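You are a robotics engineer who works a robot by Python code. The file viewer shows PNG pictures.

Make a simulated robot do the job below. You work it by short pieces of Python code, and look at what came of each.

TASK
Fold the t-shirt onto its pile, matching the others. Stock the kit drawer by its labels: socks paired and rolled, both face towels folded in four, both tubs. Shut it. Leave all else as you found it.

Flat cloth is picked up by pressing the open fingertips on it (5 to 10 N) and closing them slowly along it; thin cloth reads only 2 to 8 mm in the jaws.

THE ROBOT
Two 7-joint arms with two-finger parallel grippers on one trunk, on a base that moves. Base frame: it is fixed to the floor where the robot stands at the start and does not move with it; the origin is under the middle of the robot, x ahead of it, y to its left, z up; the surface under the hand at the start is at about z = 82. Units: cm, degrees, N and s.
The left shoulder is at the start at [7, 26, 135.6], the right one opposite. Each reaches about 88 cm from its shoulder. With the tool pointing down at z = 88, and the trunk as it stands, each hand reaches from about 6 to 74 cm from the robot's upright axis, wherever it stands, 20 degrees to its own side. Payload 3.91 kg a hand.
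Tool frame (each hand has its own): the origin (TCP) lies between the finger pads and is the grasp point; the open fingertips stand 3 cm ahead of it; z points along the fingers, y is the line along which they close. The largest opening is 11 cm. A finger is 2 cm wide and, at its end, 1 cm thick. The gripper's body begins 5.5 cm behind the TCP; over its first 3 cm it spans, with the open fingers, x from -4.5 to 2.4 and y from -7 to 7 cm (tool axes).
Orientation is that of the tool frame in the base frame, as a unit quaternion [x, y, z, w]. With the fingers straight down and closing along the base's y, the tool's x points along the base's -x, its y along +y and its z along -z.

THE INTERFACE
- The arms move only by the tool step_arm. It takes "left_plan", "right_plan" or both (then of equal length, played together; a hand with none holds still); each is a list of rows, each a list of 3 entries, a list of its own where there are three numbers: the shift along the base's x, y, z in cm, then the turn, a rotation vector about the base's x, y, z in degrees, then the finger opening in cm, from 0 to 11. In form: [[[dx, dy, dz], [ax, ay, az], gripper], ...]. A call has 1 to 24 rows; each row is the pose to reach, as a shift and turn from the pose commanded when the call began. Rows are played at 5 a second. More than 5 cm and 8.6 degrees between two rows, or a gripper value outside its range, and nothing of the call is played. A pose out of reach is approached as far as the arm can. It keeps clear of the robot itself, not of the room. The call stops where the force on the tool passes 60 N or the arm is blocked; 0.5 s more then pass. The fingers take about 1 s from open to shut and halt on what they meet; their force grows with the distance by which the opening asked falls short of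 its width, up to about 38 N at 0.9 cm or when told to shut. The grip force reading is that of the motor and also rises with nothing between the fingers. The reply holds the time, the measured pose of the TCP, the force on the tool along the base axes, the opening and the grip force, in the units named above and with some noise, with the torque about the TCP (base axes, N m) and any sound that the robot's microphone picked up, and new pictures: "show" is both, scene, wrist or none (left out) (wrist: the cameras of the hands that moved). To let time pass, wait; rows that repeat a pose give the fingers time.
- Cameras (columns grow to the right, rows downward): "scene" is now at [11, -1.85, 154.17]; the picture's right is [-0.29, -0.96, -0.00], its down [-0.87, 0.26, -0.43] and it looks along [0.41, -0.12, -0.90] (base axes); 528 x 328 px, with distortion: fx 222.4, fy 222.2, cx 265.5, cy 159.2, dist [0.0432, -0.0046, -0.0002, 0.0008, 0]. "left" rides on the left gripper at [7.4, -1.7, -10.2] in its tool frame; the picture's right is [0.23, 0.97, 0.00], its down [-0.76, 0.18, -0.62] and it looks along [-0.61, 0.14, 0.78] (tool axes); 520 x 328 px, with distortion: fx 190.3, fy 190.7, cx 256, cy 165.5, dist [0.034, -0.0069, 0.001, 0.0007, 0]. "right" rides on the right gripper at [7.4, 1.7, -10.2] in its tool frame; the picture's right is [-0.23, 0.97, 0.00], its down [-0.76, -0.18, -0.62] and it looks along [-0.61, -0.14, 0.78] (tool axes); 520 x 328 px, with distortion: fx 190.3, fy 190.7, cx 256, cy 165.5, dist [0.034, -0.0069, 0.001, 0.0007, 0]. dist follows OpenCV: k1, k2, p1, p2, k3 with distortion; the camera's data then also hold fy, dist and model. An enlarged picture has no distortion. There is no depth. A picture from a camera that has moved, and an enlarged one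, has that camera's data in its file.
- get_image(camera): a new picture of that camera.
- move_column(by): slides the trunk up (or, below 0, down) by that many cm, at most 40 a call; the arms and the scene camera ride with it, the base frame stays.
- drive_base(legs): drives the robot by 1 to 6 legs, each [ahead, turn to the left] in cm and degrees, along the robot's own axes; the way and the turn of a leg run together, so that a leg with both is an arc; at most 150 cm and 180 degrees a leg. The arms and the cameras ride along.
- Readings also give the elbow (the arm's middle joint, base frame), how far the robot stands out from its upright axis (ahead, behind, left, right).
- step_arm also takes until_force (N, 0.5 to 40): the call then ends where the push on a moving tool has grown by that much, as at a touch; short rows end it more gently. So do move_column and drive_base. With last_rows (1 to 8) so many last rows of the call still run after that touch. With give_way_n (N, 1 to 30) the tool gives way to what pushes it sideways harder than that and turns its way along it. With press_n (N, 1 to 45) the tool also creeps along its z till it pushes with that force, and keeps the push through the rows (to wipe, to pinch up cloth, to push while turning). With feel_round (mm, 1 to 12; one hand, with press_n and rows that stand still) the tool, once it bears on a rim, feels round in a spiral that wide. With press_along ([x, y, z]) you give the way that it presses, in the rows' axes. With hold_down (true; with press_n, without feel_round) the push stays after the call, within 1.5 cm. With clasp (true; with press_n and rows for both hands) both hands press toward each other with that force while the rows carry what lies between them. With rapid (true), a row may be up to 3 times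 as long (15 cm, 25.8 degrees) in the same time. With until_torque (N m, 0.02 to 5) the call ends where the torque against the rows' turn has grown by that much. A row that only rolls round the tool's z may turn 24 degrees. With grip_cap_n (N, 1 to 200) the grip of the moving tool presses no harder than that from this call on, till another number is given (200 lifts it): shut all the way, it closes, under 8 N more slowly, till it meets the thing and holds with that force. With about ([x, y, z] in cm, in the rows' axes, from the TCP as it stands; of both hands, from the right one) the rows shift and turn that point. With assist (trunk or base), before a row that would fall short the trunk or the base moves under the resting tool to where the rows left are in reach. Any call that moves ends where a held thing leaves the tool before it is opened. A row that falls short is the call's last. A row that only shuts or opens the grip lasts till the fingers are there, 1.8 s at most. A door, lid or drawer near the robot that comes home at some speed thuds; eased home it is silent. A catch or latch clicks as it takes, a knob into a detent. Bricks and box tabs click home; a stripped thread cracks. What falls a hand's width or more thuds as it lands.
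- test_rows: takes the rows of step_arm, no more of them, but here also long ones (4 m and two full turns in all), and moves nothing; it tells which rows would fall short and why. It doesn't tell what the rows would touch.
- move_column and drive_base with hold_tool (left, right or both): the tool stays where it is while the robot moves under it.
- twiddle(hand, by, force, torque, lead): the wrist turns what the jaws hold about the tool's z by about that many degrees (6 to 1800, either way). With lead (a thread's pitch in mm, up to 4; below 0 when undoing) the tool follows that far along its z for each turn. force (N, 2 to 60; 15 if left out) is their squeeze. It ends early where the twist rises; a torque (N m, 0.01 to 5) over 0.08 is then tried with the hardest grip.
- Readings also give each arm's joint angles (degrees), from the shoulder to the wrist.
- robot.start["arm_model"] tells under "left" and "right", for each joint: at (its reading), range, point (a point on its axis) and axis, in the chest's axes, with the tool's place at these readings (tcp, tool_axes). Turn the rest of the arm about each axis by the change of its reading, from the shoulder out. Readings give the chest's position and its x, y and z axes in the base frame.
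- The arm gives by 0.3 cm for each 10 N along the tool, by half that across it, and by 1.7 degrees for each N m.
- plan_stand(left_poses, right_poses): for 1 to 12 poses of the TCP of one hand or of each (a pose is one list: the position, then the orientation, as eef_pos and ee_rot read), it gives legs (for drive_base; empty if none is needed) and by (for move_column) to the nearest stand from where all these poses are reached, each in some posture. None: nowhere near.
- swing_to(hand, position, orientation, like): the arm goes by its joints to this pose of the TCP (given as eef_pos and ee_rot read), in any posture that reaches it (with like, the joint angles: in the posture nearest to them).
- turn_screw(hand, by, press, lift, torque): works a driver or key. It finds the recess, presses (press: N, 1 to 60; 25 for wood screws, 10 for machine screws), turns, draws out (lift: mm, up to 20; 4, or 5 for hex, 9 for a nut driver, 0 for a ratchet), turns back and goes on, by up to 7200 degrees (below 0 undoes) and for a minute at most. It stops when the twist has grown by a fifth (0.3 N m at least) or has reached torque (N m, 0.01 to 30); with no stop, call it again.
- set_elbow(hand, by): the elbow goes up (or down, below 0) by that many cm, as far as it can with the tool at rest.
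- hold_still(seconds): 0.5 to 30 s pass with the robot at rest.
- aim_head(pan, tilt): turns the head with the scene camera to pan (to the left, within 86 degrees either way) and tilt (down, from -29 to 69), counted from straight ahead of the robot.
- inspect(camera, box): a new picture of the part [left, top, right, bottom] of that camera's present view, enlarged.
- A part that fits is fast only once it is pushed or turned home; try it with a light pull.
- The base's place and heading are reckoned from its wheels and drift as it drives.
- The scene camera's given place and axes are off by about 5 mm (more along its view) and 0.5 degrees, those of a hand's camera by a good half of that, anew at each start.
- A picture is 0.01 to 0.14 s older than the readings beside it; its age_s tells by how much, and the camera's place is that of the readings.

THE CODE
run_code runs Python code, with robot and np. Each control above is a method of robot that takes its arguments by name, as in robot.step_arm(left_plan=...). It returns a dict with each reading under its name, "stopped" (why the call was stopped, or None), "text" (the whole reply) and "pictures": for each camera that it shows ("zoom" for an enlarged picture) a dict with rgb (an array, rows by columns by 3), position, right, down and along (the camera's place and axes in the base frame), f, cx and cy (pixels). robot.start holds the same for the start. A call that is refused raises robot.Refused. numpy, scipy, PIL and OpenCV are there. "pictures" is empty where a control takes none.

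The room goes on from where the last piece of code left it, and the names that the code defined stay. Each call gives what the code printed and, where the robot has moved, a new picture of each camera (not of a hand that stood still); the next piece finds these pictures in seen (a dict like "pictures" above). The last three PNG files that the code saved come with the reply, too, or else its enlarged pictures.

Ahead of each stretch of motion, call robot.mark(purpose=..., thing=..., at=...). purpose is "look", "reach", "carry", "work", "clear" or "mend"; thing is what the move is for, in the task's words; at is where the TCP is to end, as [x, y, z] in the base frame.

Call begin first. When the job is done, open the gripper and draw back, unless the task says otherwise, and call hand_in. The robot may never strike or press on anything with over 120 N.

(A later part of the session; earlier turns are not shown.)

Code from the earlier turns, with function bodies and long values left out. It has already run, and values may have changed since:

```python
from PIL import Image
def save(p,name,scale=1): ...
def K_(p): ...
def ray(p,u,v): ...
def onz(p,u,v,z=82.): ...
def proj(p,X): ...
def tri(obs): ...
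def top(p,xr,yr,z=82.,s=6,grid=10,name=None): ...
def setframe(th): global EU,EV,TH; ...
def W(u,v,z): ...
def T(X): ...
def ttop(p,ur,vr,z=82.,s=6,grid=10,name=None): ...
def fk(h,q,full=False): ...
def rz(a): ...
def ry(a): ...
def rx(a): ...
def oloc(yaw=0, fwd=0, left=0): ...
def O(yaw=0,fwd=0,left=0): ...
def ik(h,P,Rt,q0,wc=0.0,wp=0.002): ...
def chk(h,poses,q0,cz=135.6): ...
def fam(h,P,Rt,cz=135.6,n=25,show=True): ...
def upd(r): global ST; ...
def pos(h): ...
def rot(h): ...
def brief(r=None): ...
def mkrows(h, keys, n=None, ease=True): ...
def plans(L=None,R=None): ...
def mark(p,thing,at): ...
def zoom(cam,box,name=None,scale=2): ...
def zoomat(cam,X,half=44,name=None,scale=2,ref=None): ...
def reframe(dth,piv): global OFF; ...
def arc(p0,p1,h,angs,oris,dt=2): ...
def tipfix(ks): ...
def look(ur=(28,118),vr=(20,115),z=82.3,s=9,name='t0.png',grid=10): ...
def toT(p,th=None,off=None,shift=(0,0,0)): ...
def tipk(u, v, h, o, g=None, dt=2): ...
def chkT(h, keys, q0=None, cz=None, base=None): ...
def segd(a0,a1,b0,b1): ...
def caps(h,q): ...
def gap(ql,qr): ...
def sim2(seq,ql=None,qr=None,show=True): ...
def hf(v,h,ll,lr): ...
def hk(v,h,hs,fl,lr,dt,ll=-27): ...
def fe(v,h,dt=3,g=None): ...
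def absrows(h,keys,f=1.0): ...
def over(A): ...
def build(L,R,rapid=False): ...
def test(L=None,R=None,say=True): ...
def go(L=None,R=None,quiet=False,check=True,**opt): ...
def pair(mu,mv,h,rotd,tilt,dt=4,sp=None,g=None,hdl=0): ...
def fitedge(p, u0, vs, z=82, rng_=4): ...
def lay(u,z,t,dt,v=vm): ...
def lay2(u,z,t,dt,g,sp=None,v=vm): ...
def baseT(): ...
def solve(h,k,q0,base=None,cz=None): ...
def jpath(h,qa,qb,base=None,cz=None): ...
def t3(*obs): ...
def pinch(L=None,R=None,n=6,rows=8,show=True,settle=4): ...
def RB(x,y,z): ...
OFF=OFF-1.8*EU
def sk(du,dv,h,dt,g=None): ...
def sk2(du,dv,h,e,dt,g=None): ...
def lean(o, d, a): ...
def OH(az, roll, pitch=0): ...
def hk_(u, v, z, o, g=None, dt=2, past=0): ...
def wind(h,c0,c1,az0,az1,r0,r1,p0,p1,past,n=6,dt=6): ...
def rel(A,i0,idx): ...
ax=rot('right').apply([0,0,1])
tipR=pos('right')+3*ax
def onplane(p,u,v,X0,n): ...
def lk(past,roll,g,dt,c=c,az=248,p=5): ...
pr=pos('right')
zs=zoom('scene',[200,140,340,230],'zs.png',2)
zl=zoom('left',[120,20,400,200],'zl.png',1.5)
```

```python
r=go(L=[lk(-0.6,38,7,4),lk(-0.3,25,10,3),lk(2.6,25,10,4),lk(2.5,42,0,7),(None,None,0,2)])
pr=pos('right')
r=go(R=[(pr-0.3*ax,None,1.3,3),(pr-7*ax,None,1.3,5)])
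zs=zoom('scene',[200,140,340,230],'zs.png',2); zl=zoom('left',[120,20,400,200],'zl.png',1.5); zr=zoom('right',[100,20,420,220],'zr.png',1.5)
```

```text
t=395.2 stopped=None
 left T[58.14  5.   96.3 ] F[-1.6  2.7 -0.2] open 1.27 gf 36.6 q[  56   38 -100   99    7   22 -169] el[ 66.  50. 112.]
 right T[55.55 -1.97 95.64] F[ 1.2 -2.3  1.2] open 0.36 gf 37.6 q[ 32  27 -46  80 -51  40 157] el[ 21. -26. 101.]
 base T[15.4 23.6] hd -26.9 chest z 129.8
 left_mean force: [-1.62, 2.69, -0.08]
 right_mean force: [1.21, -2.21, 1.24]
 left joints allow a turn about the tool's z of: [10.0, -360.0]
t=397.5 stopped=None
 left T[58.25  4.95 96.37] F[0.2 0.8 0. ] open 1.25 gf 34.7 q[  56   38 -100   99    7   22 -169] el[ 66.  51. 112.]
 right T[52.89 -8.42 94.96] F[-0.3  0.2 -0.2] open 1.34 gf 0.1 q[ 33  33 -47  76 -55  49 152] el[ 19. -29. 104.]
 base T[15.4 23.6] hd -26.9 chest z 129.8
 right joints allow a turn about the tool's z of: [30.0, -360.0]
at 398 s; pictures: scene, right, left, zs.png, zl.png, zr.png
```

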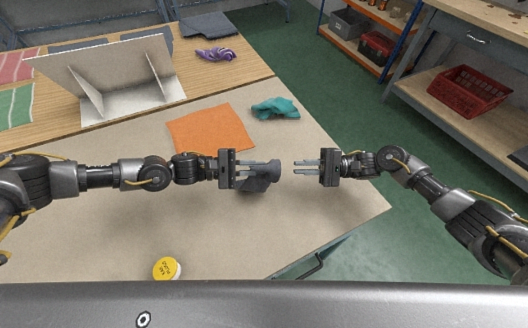

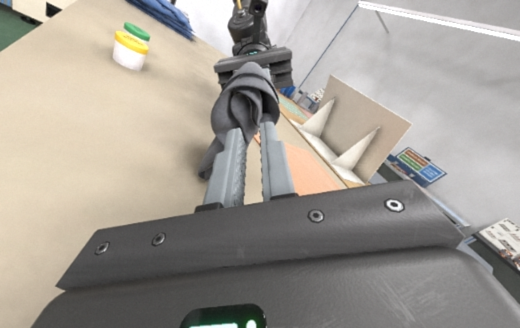

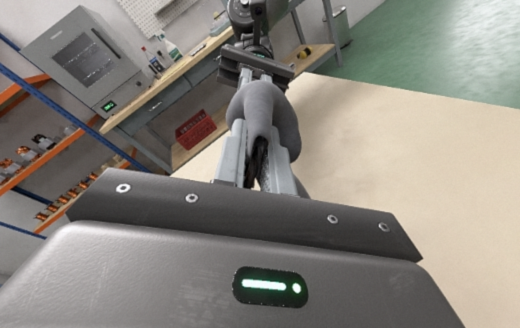

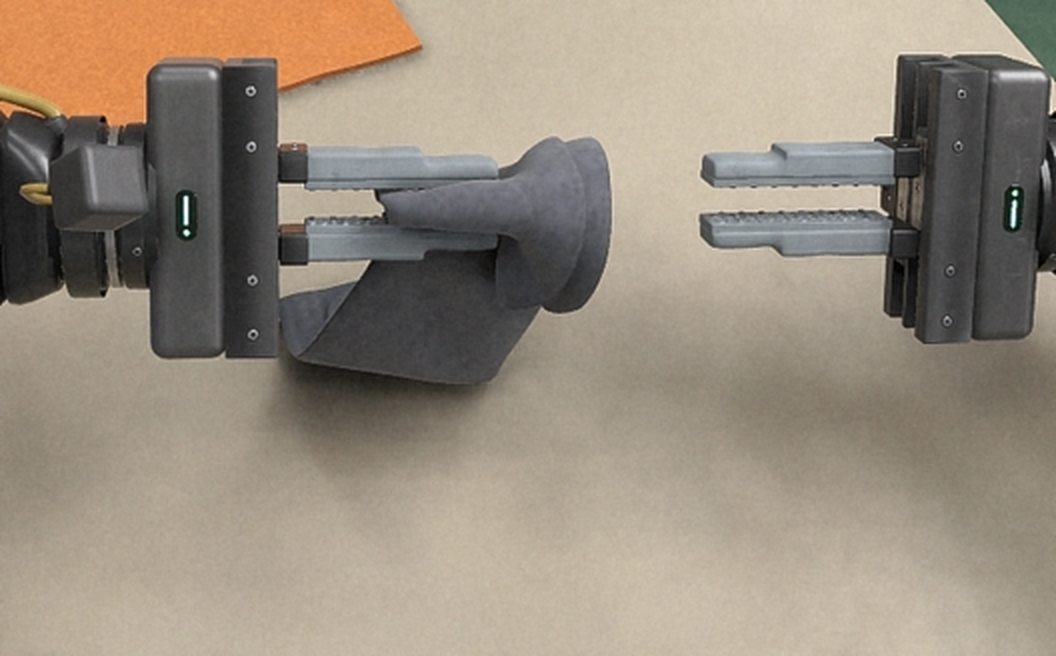

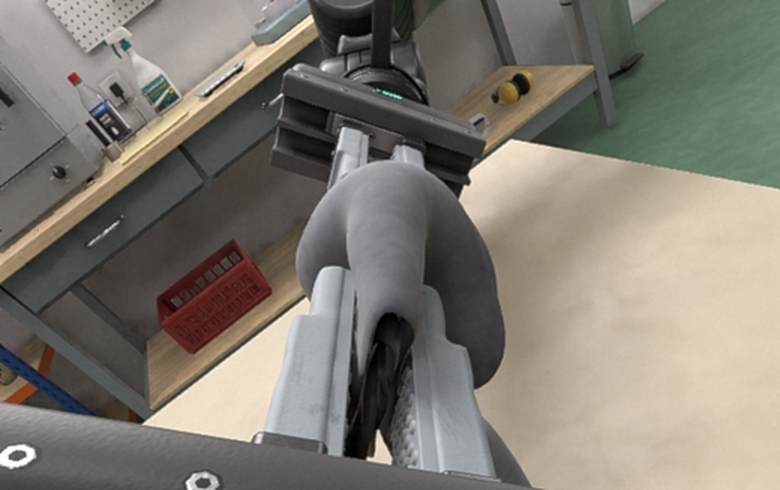

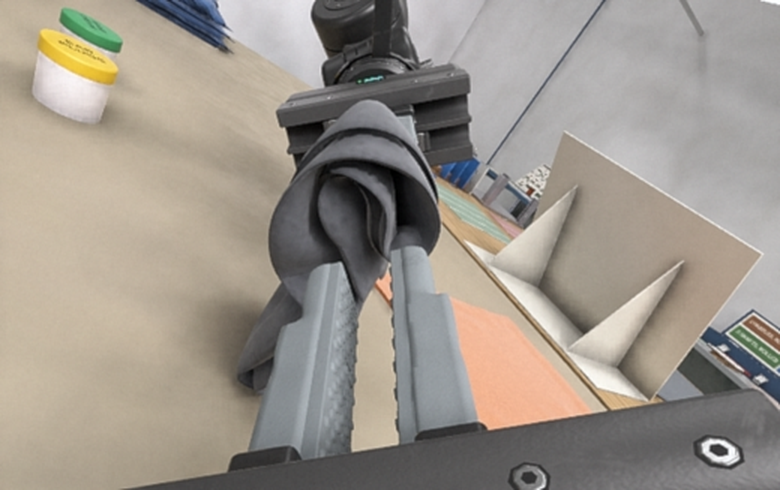

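```python
tl=T(pos('left')+3*rot('left').apply([0,0,1])); print(tl)
c1=(59,7.5,95.5)
Lk=wind('left',tl,c1,248,258,42,-128,5,14,0,n=4,dt=5.5)
Rk=[hk_(53,-10,99,OH(72,270,25),3,dt=7),hk_(55,-10,102,OH(76,215,60),5,dt=8),hk_(56,-8,103,OH(78,180,80),8,dt=7)]
test(L=Lk,R=Rk)
r=go(L=Lk,R=Rk)
zs=zoom('scene',[170,130,340,240],'zs.png',2); zr=zoom('right',[60,20,460,270],'zr.png',1.5)
```

```text
[57.12  2.18 96.1 ]
TEST(22 rows): every row is in reach
t=402.3 stopped=None
 left T[59.56 10.37 96.23] F[ 0.9  0.2 -0.4] open 1.20 gf 33.4 q[ 41  48 -77 111 -11   6  -4] el[ 62.  58. 109.]
 right T[ 55.91  -8.43 105.91] F[-0.3  0.6  0.1] open 8.02 gf 0.0 q[ 100   21 -102  102  -71   12   68] el[ 38. -29. 136.]
 base T[15.4 23.6] hd -26.9 chest z 129.8
 left joints allow a turn about the tool's z of: [170.0, -180.0]
 right joints allow a turn about the tool's z of: [100.0, -250.0]
at 403 s; pictures: scene, right, left, zs.png, zr.png
```

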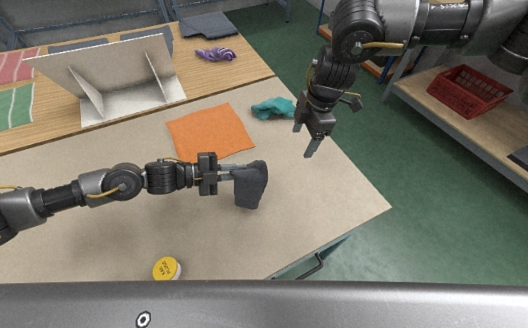

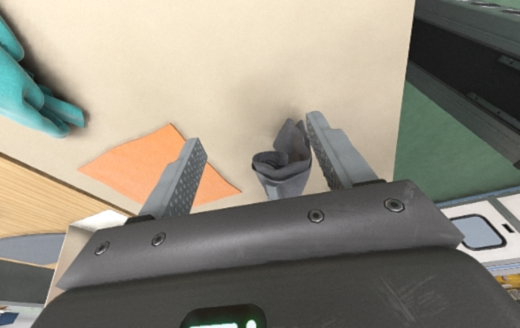

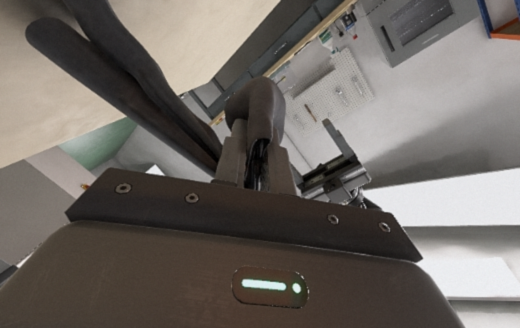

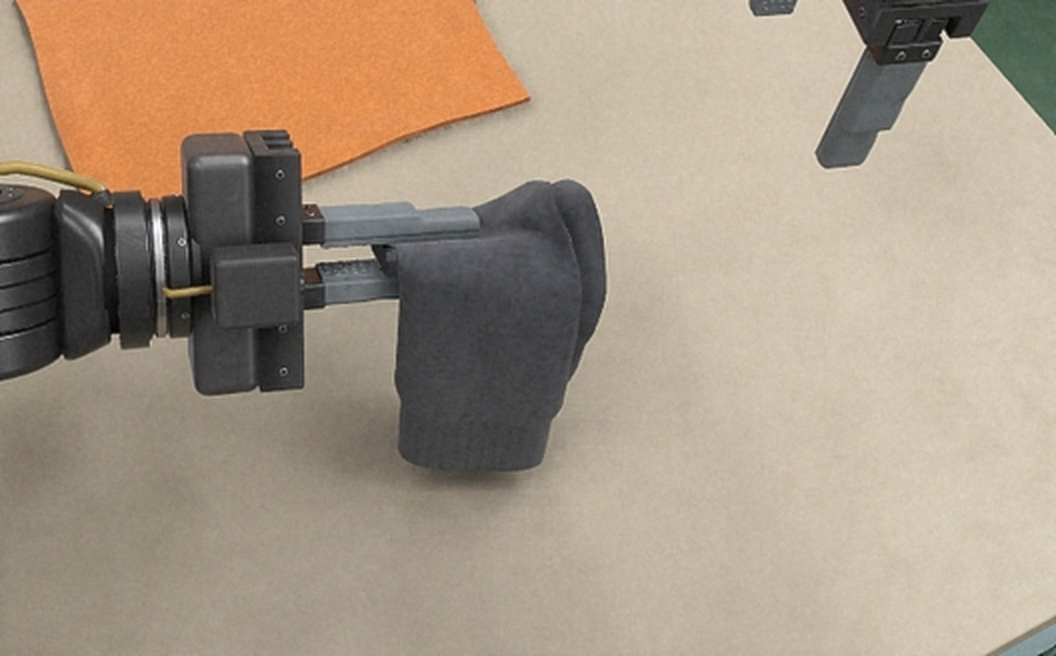

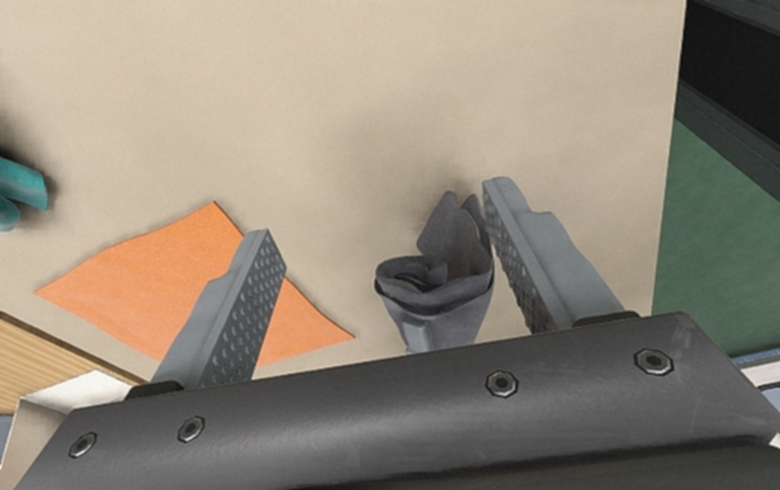

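```python
c2=(59,6,94.5)
r=go(L=wind('left',c1,c2,258,258,-128,-302,14,6,0,n=4,dt=5.5))
zs=zoom('scene',[170,130,340,240],'zs.png',2); zr=zoom('right',[160,60,400,210],'zr.png',1.5); zl=zoom('left',[100,20,420,220],'zl.png',1.5)
```

```text
t=408.3 stopped=None
 left T[59.62  8.82 94.88] F[ 0.4  2.1 -1.1] open 1.19 gf 32.8 q[ 25  39 -54 104 -22  14 160] el[ 56.  57. 102.]
 right T[ 55.93  -8.49 105.9 ] F[0.  0.3 0.3] open 8.02 gf 0.1 q[ 100   21 -102  102  -71   12   68] el[ 38. -29. 136.]
 base T[15.4 23.6] hd -26.9 chest z 129.8
 left joints allow a turn about the tool's z of: [350.0, -20.0]
at 409 s; pictures: scene, left, zs.png, zr.png, zl.png
```

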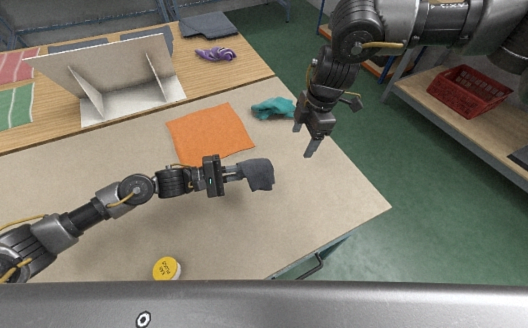

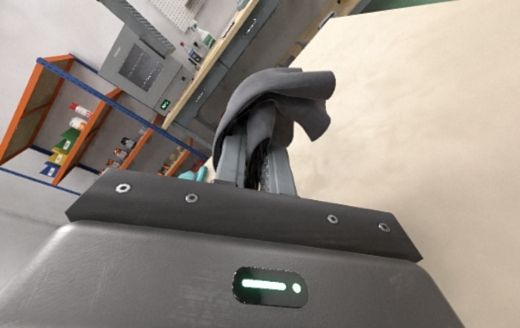

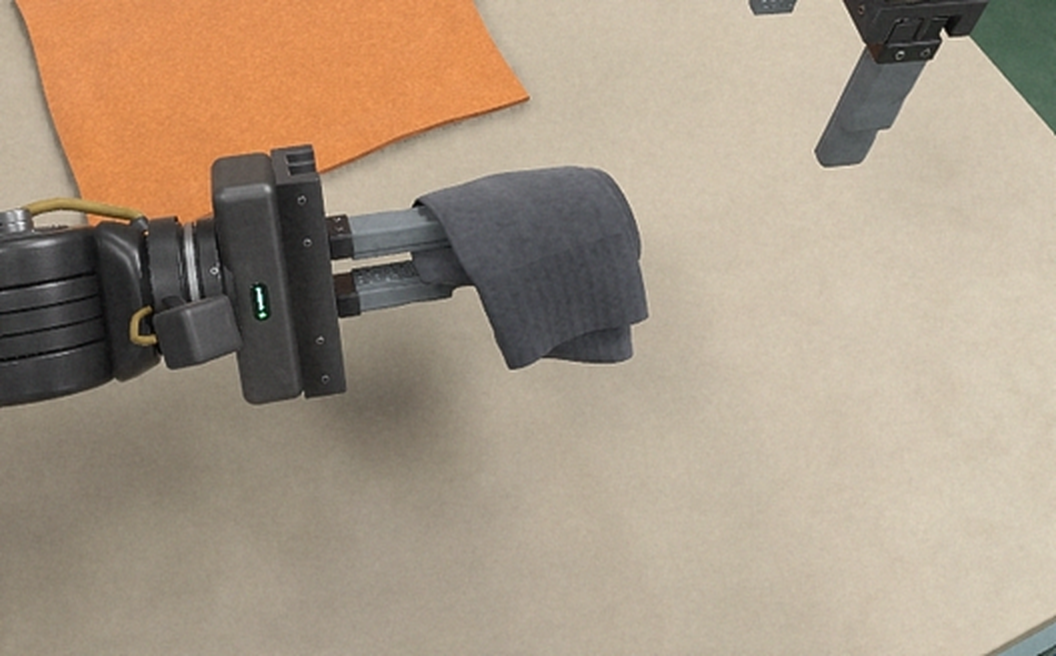

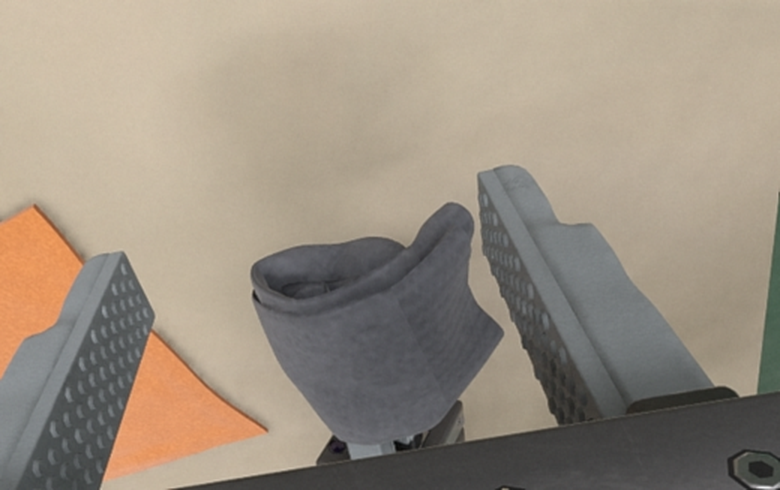

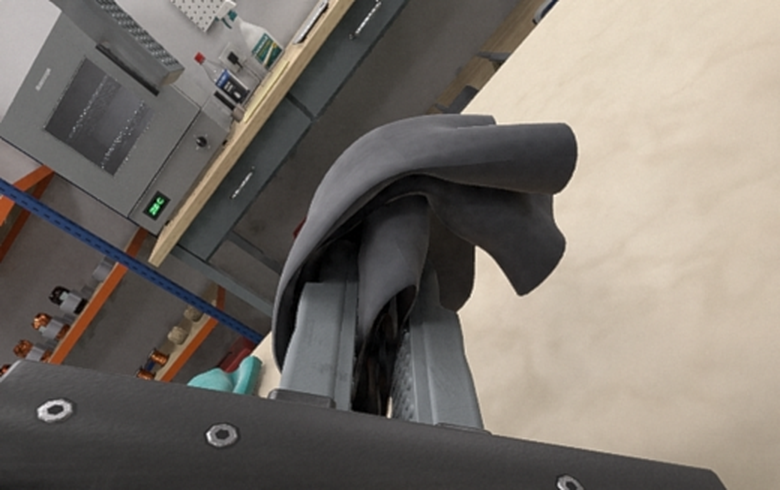

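```python
axl=OH(258,0,0).apply([0,0,1]); tipL=W(*c2)
oRv=OH(78,180,90)
pc=tipL+1.8*axl+np.array([0,0,-0.4])-0.5*EU
r=go(L=[hk_(*c2,OH(258,-268,2),None,6)],R=[(pc+[0,0,9]+3*axl,OH(78,180,87),10,4),(pc+[0,0,4],oRv,10.5,3),(pc,oRv,10.5,3)])
zs=zoom('scene',[170,110,340,240],'zs.png',2)
```

```text
t=411.5 stopped=None
 left T[59.62  8.97 94.55] F[ 0.6  1.6 -1.1] open 1.19 gf 33.0 q[ 26  40 -59 102 -15  20 126] el[ 57.  57. 103.]
 right T[58.17  4.23 94.05] F[-0.6  0.5  0.4] open 10.32 gf 0.1 q[  92   -6 -113   88  -67    2   79] el[ 46. -14. 130.]
 base T[15.4 23.6] hd -26.9 chest z 129.9
 left joints allow a turn about the tool's z of: [320.0, -50.0]
 right joints allow a turn about the tool's z of: [100.0, -270.0]
at 412 s; pictures: scene, right, left, zs.png
```

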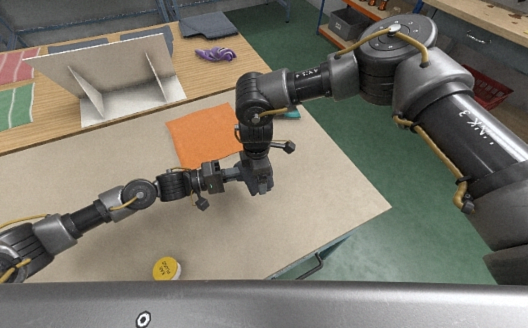

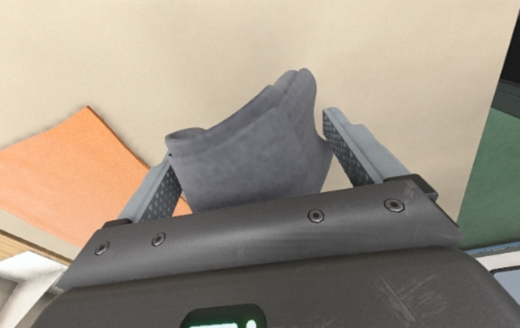

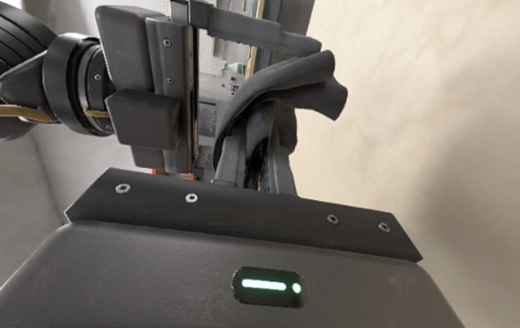

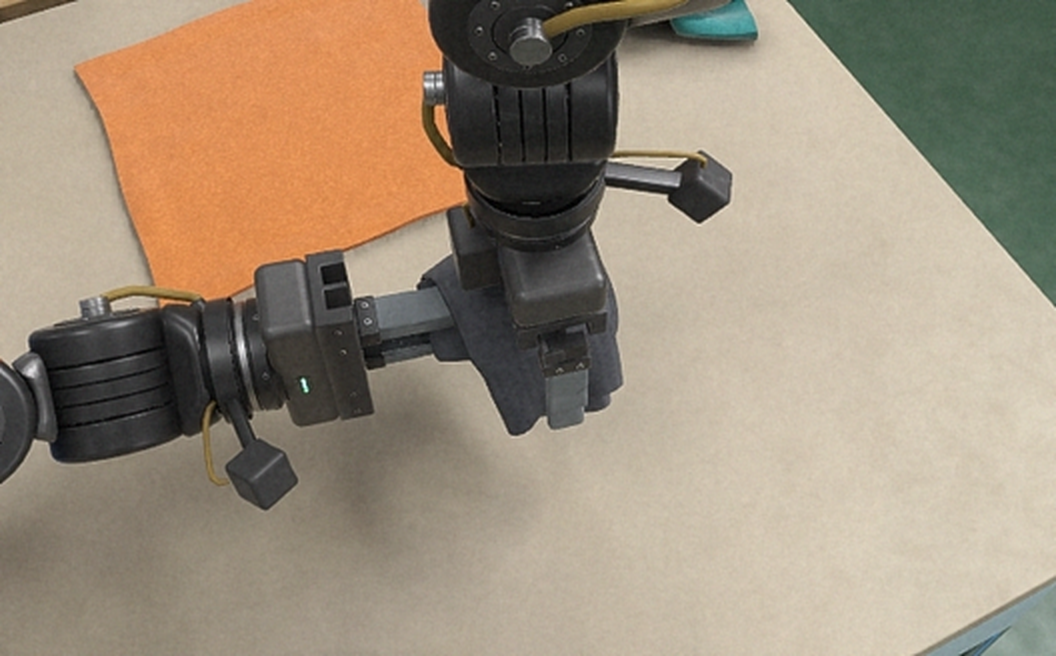

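```python
go(R=[(pc+0.5*EU+0.3*axl,oRv,0,7),(None,None,0,2)],grip_cap_n=18)
pl=pos('left')
r=go(L=[(pl-0.3*axl,None,2.0,3),(pl-7*axl,None,2.0,6)])
zs=zoom('scene',[170,110,340,240],'zs.png',2); zl=zoom('left',[100,20,420,220],'zl.png',1.5); zr=zoom('right',[100,20,420,220],'zr.png',1.5)
```

```text
t=418.2 stopped=None
 left T[59.57  9.1  94.52] F[-0.9  6.8 -0.9] open 1.20 gf 33.4 q[ 26  40 -59 102 -15  20 126] el[ 57.  57. 103.]
 right T[58.61  3.82 94.11] F[ 1.5 -5.  -0.2] open 2.52 gf 16.2 q[  92   -5 -113   88  -67    2   79] el[ 46. -14. 130.]
 base T[15.4 23.6] hd -26.9 chest z 129.9
 left_mean force: [-0.64, 6.04, -0.87]
 right_mean force: [1.29, -4.03, 0.03]
 right joints allow a turn about the tool's z of: [100.0, -270.0]
t=420.5 stopped=None
 left T[61.13 15.85 94.55] F[ 0.6  1.6 -1.1] open 1.93 gf 0.1 q[ 22  49 -56 103 -15  27 126] el[ 56.  62. 106.]
 right T[58.5   3.94 94.12] F[0.  0.3 0.3] open 1.91 gf 14.9 q[  92   -5 -112   88  -67    2   79] el[ 46. -14. 130.]
 base T[15.4 23.6] hd -26.9 chest z 129.8
 left joints allow a turn about the tool's z of: [310.0, -50.0]
at 421 s; pictures: scene, right, left, zs.png, zl.png, zr.png
```

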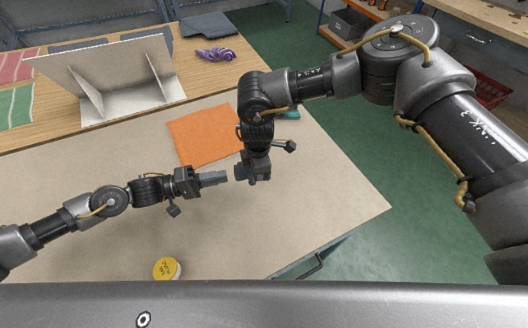

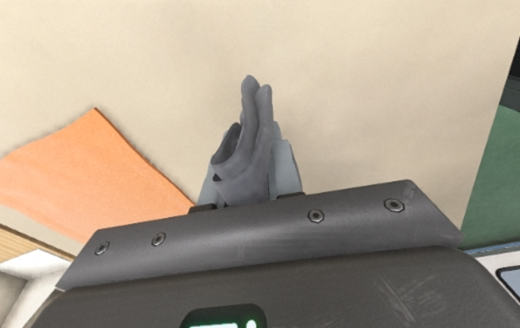

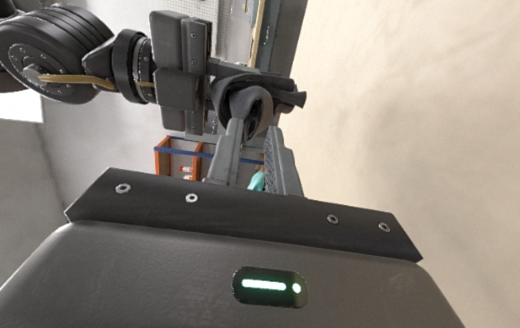

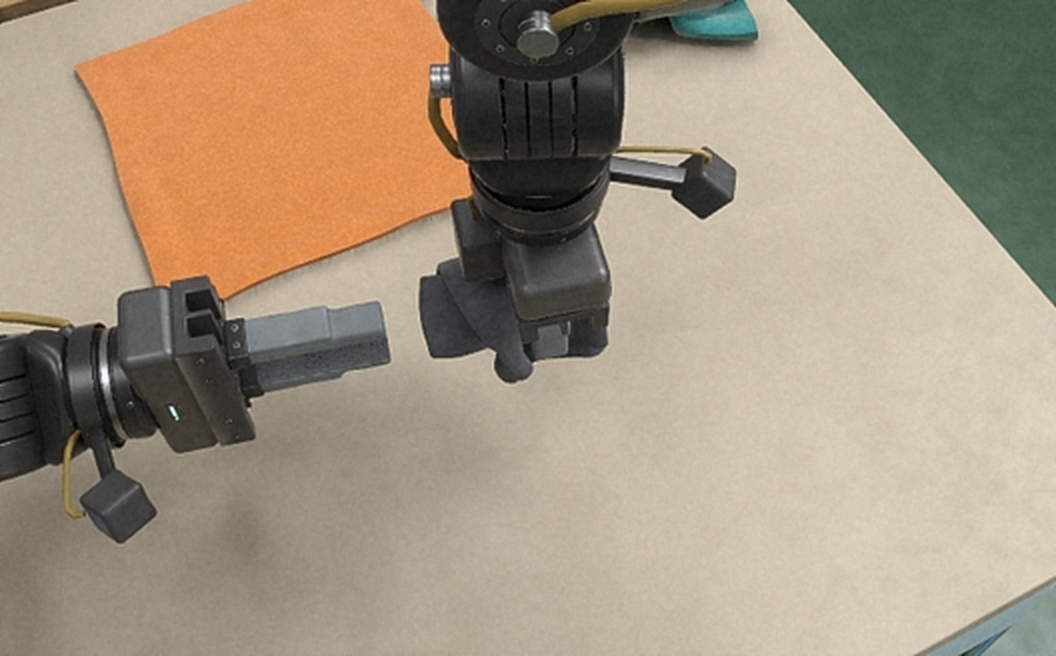

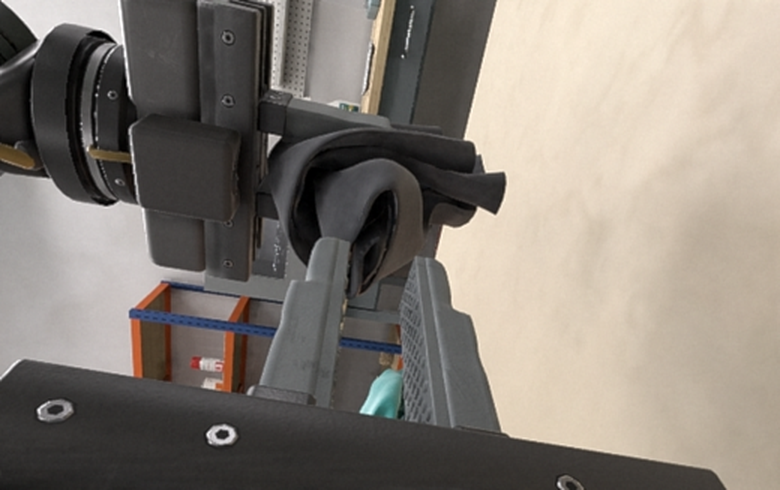

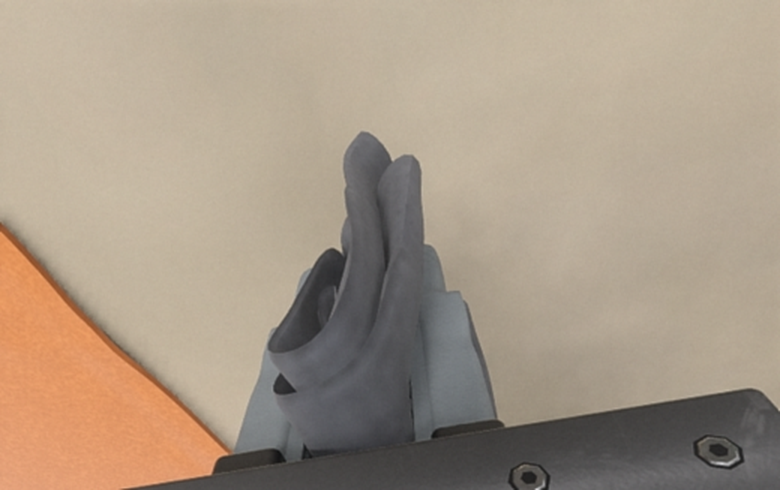

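```python
mark('carry','socks',W(43,-21,86))
Rk=[tipk(52,-12,8,O(85,12),dt=5),tipk(47,-20,3.2,O(90,28),dt=5),tipk(44.5,-20.5,1.9,O(90,36),dt=3),tipk(43.5,-20.5,1.7,O(90,38),dt=2)]
Lk=[hk_(60,16,98,OH(255,-215,30),4,dt=7),hk_(62,18,98,OH(262,-180,70),6,dt=8)]
r=go(L=Lk,R=Rk)
mark('clear','socks',W(36,-20,95))
r=go(R=[tipk(43.3,-20.5,2.7,O(90,38),6,dt=6),tipk(39.5,-20.5,7.5,O(90,36),7,dt=4),tipk(41,-20.5,12,O(90,20),7,dt=4)],grip_cap_n=200)
zr=zoom('right',[100,20,420,220],'zr.png',1.5); zs=zoomat('scene',W(44,-19,84),44,'zs.png')
```

```text
t=424.8 stopped=None
 left T[ 62.12  18.98 100.8 ] F[ 0.3  0.7 -0.3] open 6.02 gf 0.0 q[ 80  41 -85 127 -74 -12 101] el[ 70.  50. 125.]
 right T[ 41.65 -20.52  86.11] F[ 0.2  0.2 -0.1] open 1.82 gf 16.1 q[  67   58 -123  122    1  -44   -6] el[ 14. -39. 120.]
 base T[15.4 23.6] hd -26.9 chest z 129.9
 left joints allow a turn about the tool's z of: [270.0, -70.0]
 right joints allow a turn about the tool's z of: [180.0, -170.0]
t=428.8 stopped=None
 left T[ 62.1   18.99 100.8 ] F[ 0.2  0.7 -0.4] open 6.02 gf 0.0 q[ 80  41 -84 127 -74 -11 101] el[ 70.  50. 125.]
 right T[ 40.04 -20.39  96.8 ] F[ 0.3 -0.1  0. ] open 7.01 gf 0.1 q[  98   51 -124  135  -52  -31   46] el[ 21. -40. 132.]
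 base T[15.4 23.6] hd -26.9 chest z 129.9
 right joints allow a turn about the tool's z of: [120.0, -210.0]
at 429 s; pictures: scene, right, left, zr.png, zs.png
```

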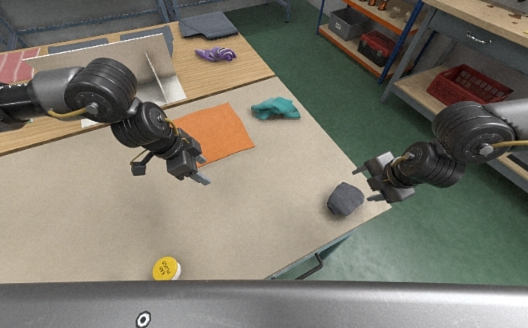

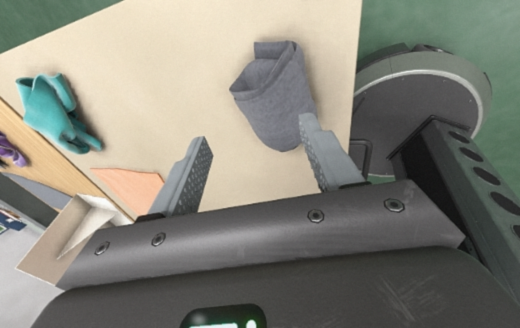

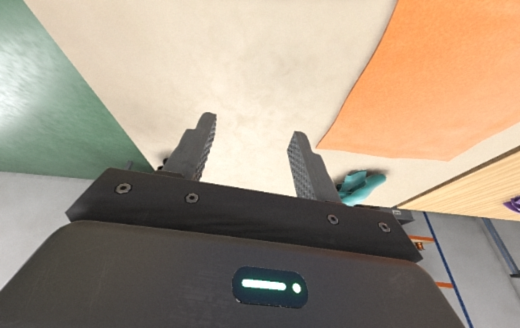

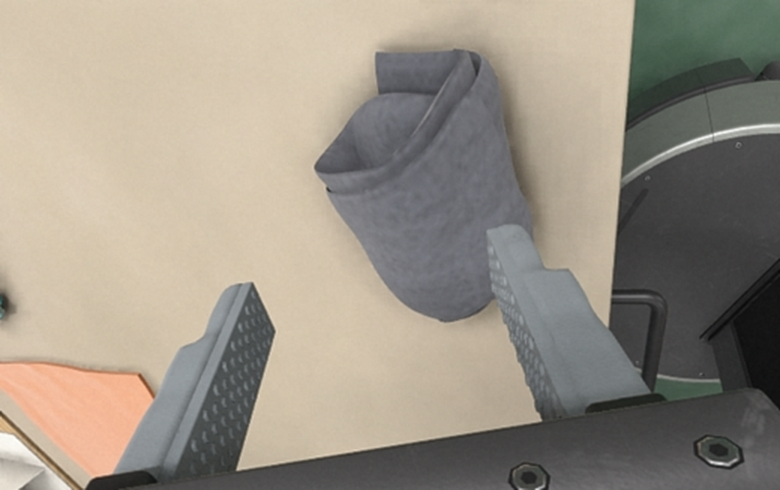

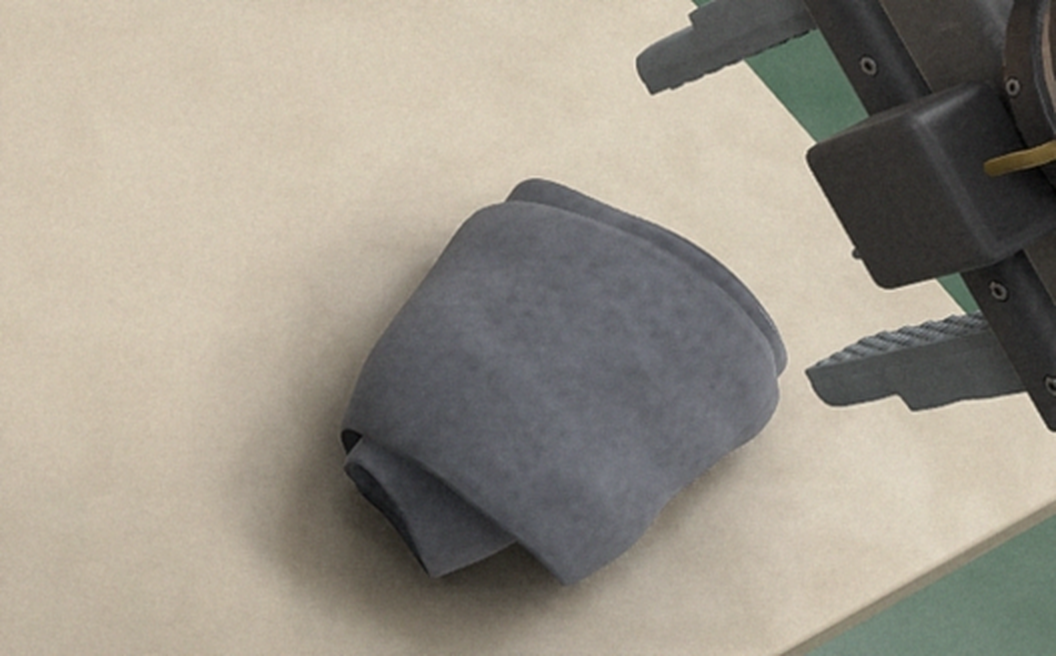

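```python
mark('reach','face towel',W(77,24,85.5))
r=upd(robot.drive_base(legs=[[0,19]]))
Sx=r['pictures']['scene']
r=go(L=[tipk(70,27,9,O(-90,0,-6),4.5,dt=5),tipk(76.5,23.5,4,O(-90),4,dt=5)],R=[tipk(62,-1,11,O(90,6),5,dt=5),tipk(76.5,0,4,O(90),4,dt=5)])
Lw=robot.get_image(camera='left')['pictures']['left']; Rw=robot.get_image(camera='right')['pictures']['right']
a=ttop(Lw,[68,108],[10,35],z=82.4,s=14,grid=5); b=ttop(Rw,[68,108],[-30,12],z=82.4,s=14,grid=5)
Image.fromarray(np.hstack([a,b])).save('t0.png')
zr=zoom('right',[0,0,330,210],'zr.png',2)
```

```text
t=433.5 stopped=None
 left T[76.53 23.56 88.98] F[-0.2  0.7 -0.3] open 3.94 gf 0.0 q[  82    1 -108   54  -70    4   62] el[ 63.  41. 123.]
 right T[76.5   0.1  89.07] F[ 0.2  0.3 -0.1] open 3.94 gf 0.1 q[  88    3 -128   54  -57   20   50] el[ 57.  -8. 126.]
 base T[15.8 23.1] hd -7.7 chest z 129.9
 left joints allow a turn about the tool's z of: [260.0, -120.0]
 right joints allow a turn about the tool's z of: [150.0, -230.0]
at 434 s; pictures: scene, right, left, t0.png, zr.png
```

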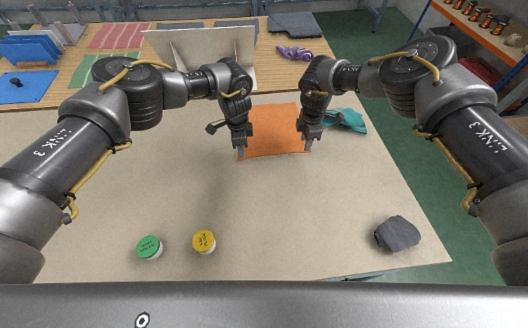

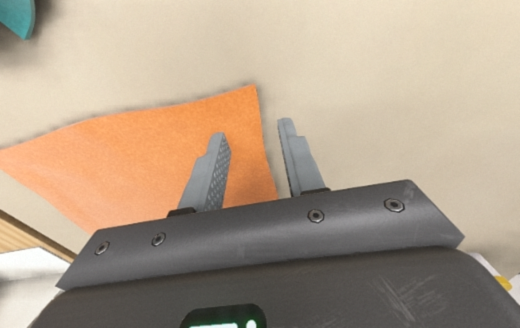

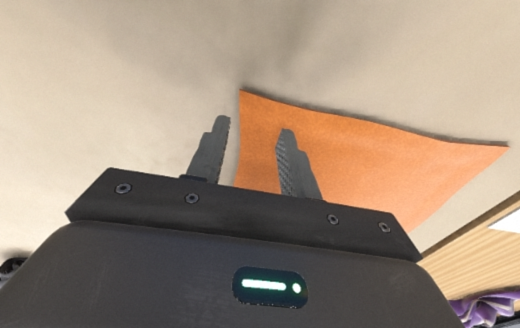

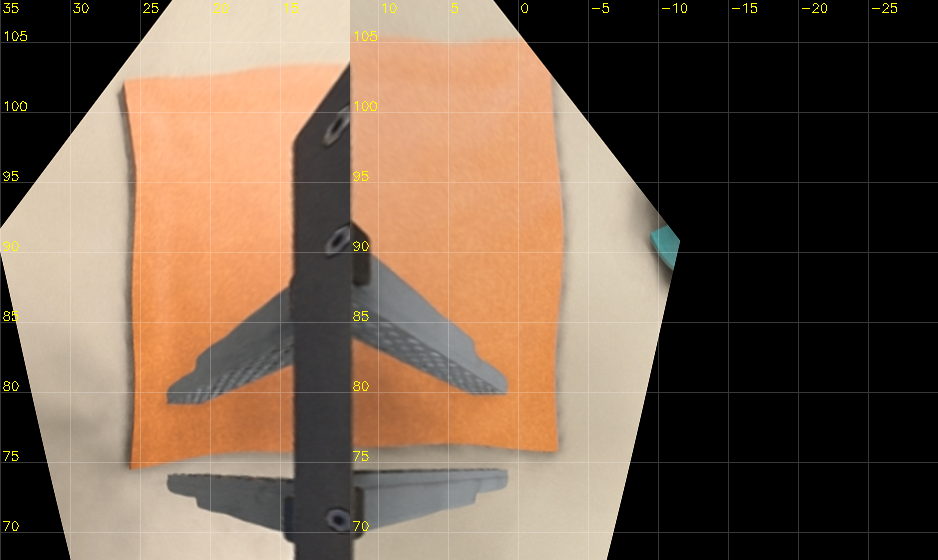

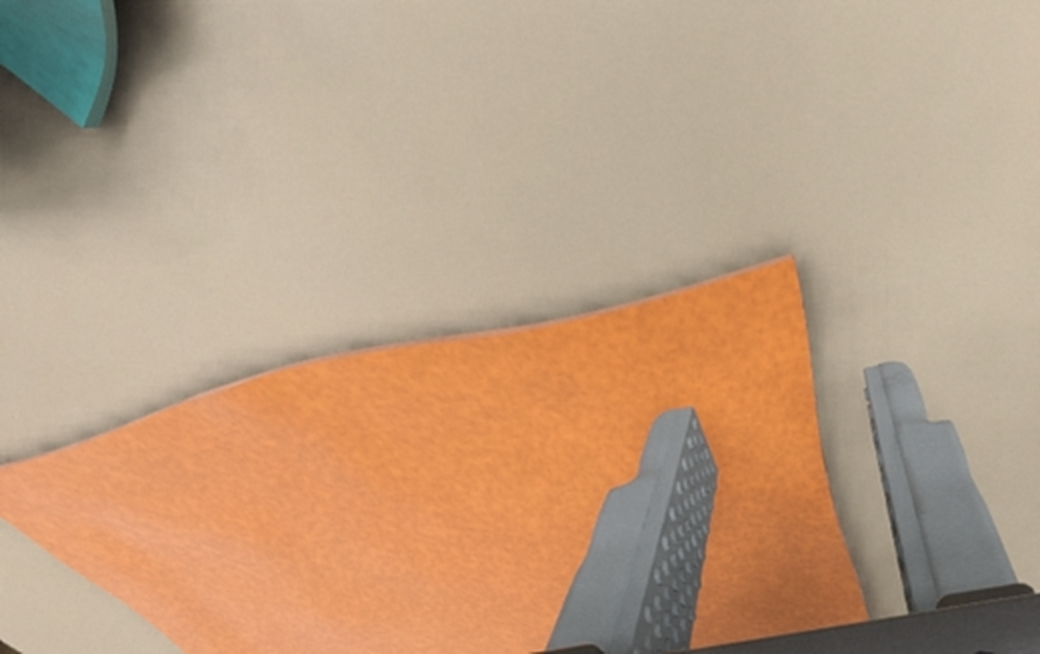

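```python
oL=O(-90,4); oR=O(90,4)
go(L=[tipk(74.85+1.3,23.7,1.0,oL,3.6,dt=3)],R=[tipk(75.9+1.3,-0.8,1.0,oR,3.6,dt=3)],quiet=True,grip_cap_n=200)
r=pinch(L=1.2*EU,R=1.2*EU,n=7,rows=8,settle=5)
```

```text
t=442.8 stopped=None
 left T[76.98 23.69 85.25] F[-1.3  0.8  7. ] open 0.42 gf 38.3 q[  78    1 -110   52  -65   -1   61] el[ 62.  41. 121.]
 right T[78.11 -0.77 85.29] F[-1.8  0.6  6.9] open 0.62 gf 9.0 q[  83    3 -129   47  -51   17   46] el[ 56.  -8. 123.]
 base T[15.8 23.1] hd -7.7 chest z 129.9
 left_mean force: [-1.34, 0.79, 6.9]
 right_mean force: [-1.85, 0.57, 6.94]
 left joints allow a turn about the tool's z of: [260.0, -290.0]
 right joints allow a turn about the tool's z of: [330.0, -230.0]
at 443 s; pictures: scene, right, left, zl.png, zr.png
```

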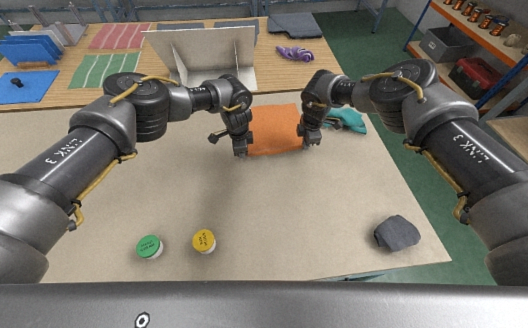

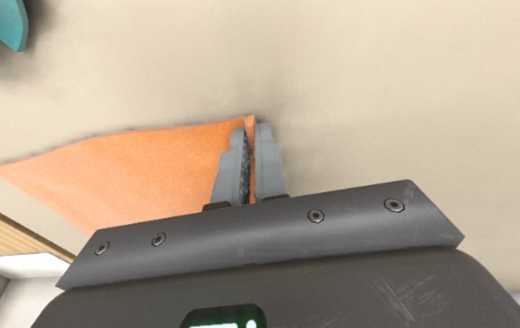

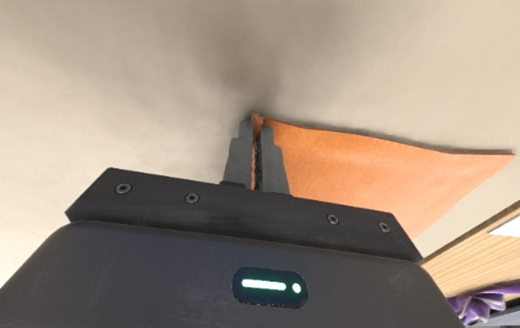

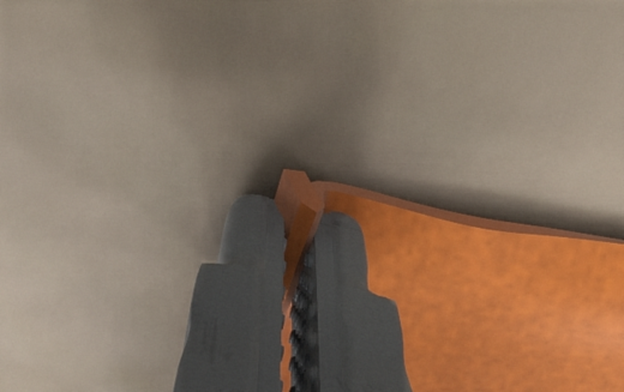

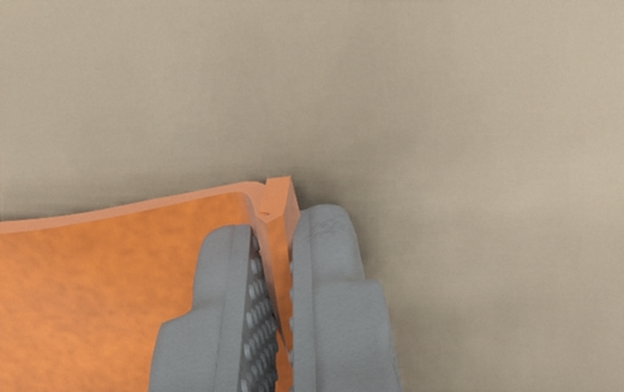

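```python
mark('work','face towel',W(68,22,86.5))
vL,vR=22.2,-2.3
r=go(L=[tipk(76,23.7,1.6,O(-90,4),dt=2),tipk(60,23,2,O(-90,4),dt=6),tipk(43,vL,1.6,O(-90,4),dt=7)],R=[tipk(77,-0.8,1.6,O(90,4),dt=2),tipk(60.5,-1.5,2,O(90,4),dt=6),tipk(43.3,vR,1.6,O(90,4),dt=7)])
Lw=robot.get_image(camera='left')['pictures']['left']; Rw=robot.get_image(camera='right')['pictures']['right']
zz=look(ur=(35,80),vr=(-15,35),s=14,grid=5,z=82.35,name='t1.png')
a=ttop(Lw,[38,78],[8,33],z=82.35,s=14,grid=5); b=ttop(Rw,[38,78],[-15,10],z=82.35,s=14,grid=5)
Image.fromarray(np.hstack([a,b])).save('t0.png')
```

```text
t=446.3 stopped=None
 left T[42.96 22.27 86.18] F[-0.3 -0.4 -0.4] open 0.42 gf 38.0 q[  78  -11 -122  120  -73  -27  139] el[ 60.  34. 121.]
 right T[43.19 -2.33 86.28] F[ 0.3  1.  -0.2] open 0.58 gf 6.3 q[  80   27 -126  133  -65  -38   94] el[ 51. -23. 122.]
 base T[15.8 23.1] hd -7.7 chest z 129.9
 left joints allow a turn about the tool's z of: [310.0, -30.0]
 right joints allow a turn about the tool's z of: [70.0, -260.0]
at 446 s; pictures: scene, right, left, t1.png, t0.png
```

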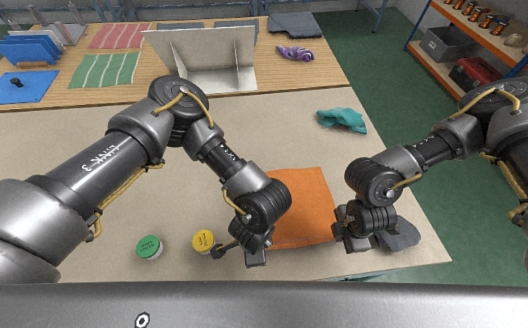

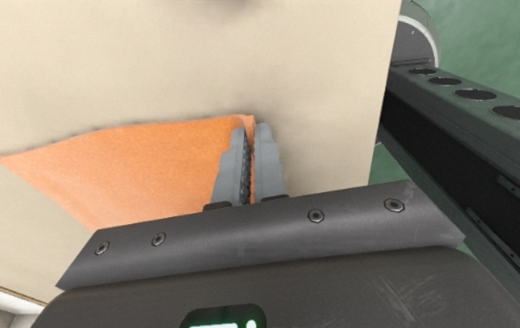

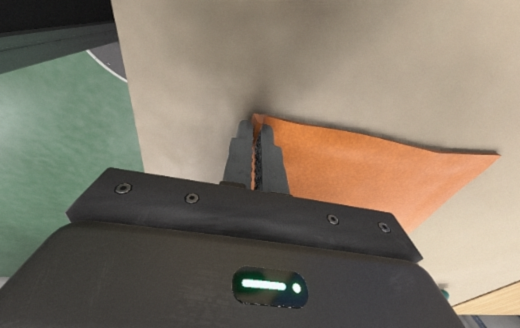

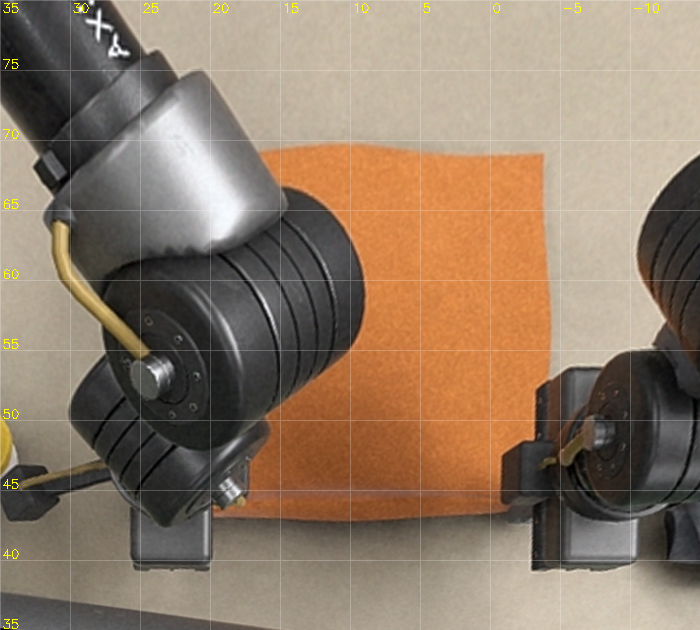

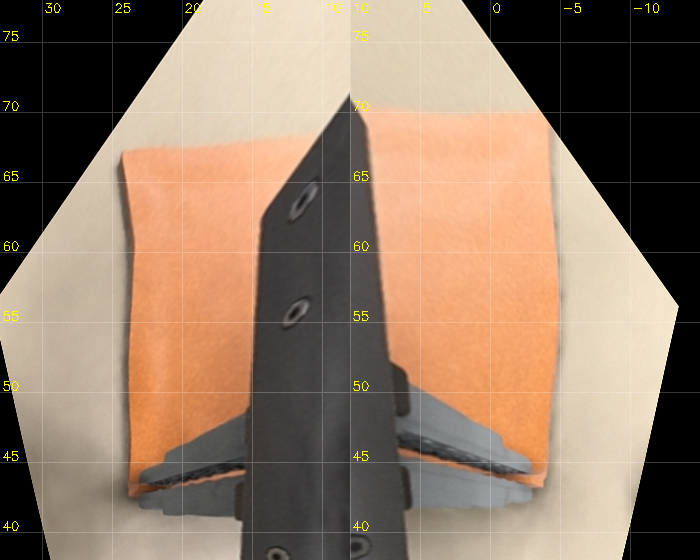

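```python
def f2(u,h,t,dt,g=None,du=0.3): return tipk(u-du,vL,h,O(-90,t),g,dt),tipk(u+du,vR,h,O(90,t),g,dt)
ks=[f2(45,3.8,2,2),f2(51,9,-4,4),f2(56,10.2,-12,3),f2(61.5,5,-25,4),f2(65.2,1.6,-35,4)]
r=go(L=[k[0] for k in ks],R=[k[1] for k in ks],quiet=True)
mark('clear','face towel',W(68,22,92))
ks=[f2(65.5,2.3,-35,4,2.5),f2(68.5,6.5,-30,3,3),f2(68,11,-10,4,4)]
r=go(L=[k[0] for k in ks],R=[k[1] for k in ks])
Lw=robot.get_image(camera='left')['pictures']['left']; Rw=robot.get_image(camera='right')['pictures']['right']
zz=look(ur=(42,80),vr=(-15,35),s=14,grid=5,z=82.7,name='t1.png'); save(zz,'zs.png',2)
```

```text
Traceback (most recent call last):
  File "code95", line 4, in <module>
    r=go(L=[k[0] for k in ks],R=[k[1] for k in ks],quiet=True)
  File "code38", line 30, in go
    if 'every row is in reach' not in t: raise RuntimeError(t)
                                         ^^^^^^^^^^^^^^^^^^^^^
RuntimeError: right hand would fall short: row 16, 17 (row 16: joint 3 at its end (1 is at the shoulder); short by 0.8 cm and 1.0 degrees; another posture of the arm reaches the last pose; with assist the robot looks for a place from which the rows are in reach)
at 446 s; pictures: scene
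```

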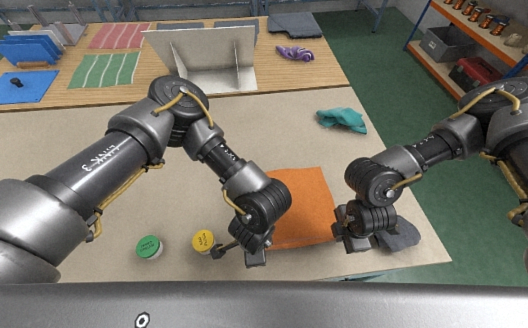

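```python
ks=[f2(45,3.8,2,2),f2(51,9,-4,4),f2(56,10.2,-10,3),f2(61.5,5,-20,4),f2(65.2,1.6,-27,4)]
r=go(L=[k[0] for k in ks],R=[k[1] for k in ks],quiet=True)
mark('clear','face towel',W(68,22,92))
ks=[f2(65.6,2.1,-26,4,2.6),f2(67,6.5,-18,3,3),f2(66,11,0,4,4)]
r=go(L=[k[0] for k in ks],R=[k[1] for k in ks])
Lw=robot.get_image(camera='left')['pictures']['left']; Rw=robot.get_image(camera='right')['pictures']['right']
zz=look(ur=(42,80),vr=(-15,35),s=14,grid=5,z=82.7,name='t1.png'); save(zz,'zs.png',2)
```

```text
t=454.2 stopped=None
 left T[65.59 22.25 96.07] F[-0.3  0.7 -0.2] open 4.01 gf 0.1 q[  95    6 -113   94  -67    3   95] el[ 64.  44. 132.]
 right T[66.24 -2.3  96.04] F[-0.2  0.1  0.3] open 4.06 gf 0.0 q[  96   22 -117   94  -64    4   64] el[ 53. -20. 132.]
 base T[15.8 23.1] hd -7.7 chest z 129.8
 left joints allow a turn about the tool's z of: [280.0, -80.0]
 right joints allow a turn about the tool's z of: [110.0, -240.0]
at 454 s; pictures: scene, right, left, t1.png, zs.png
```

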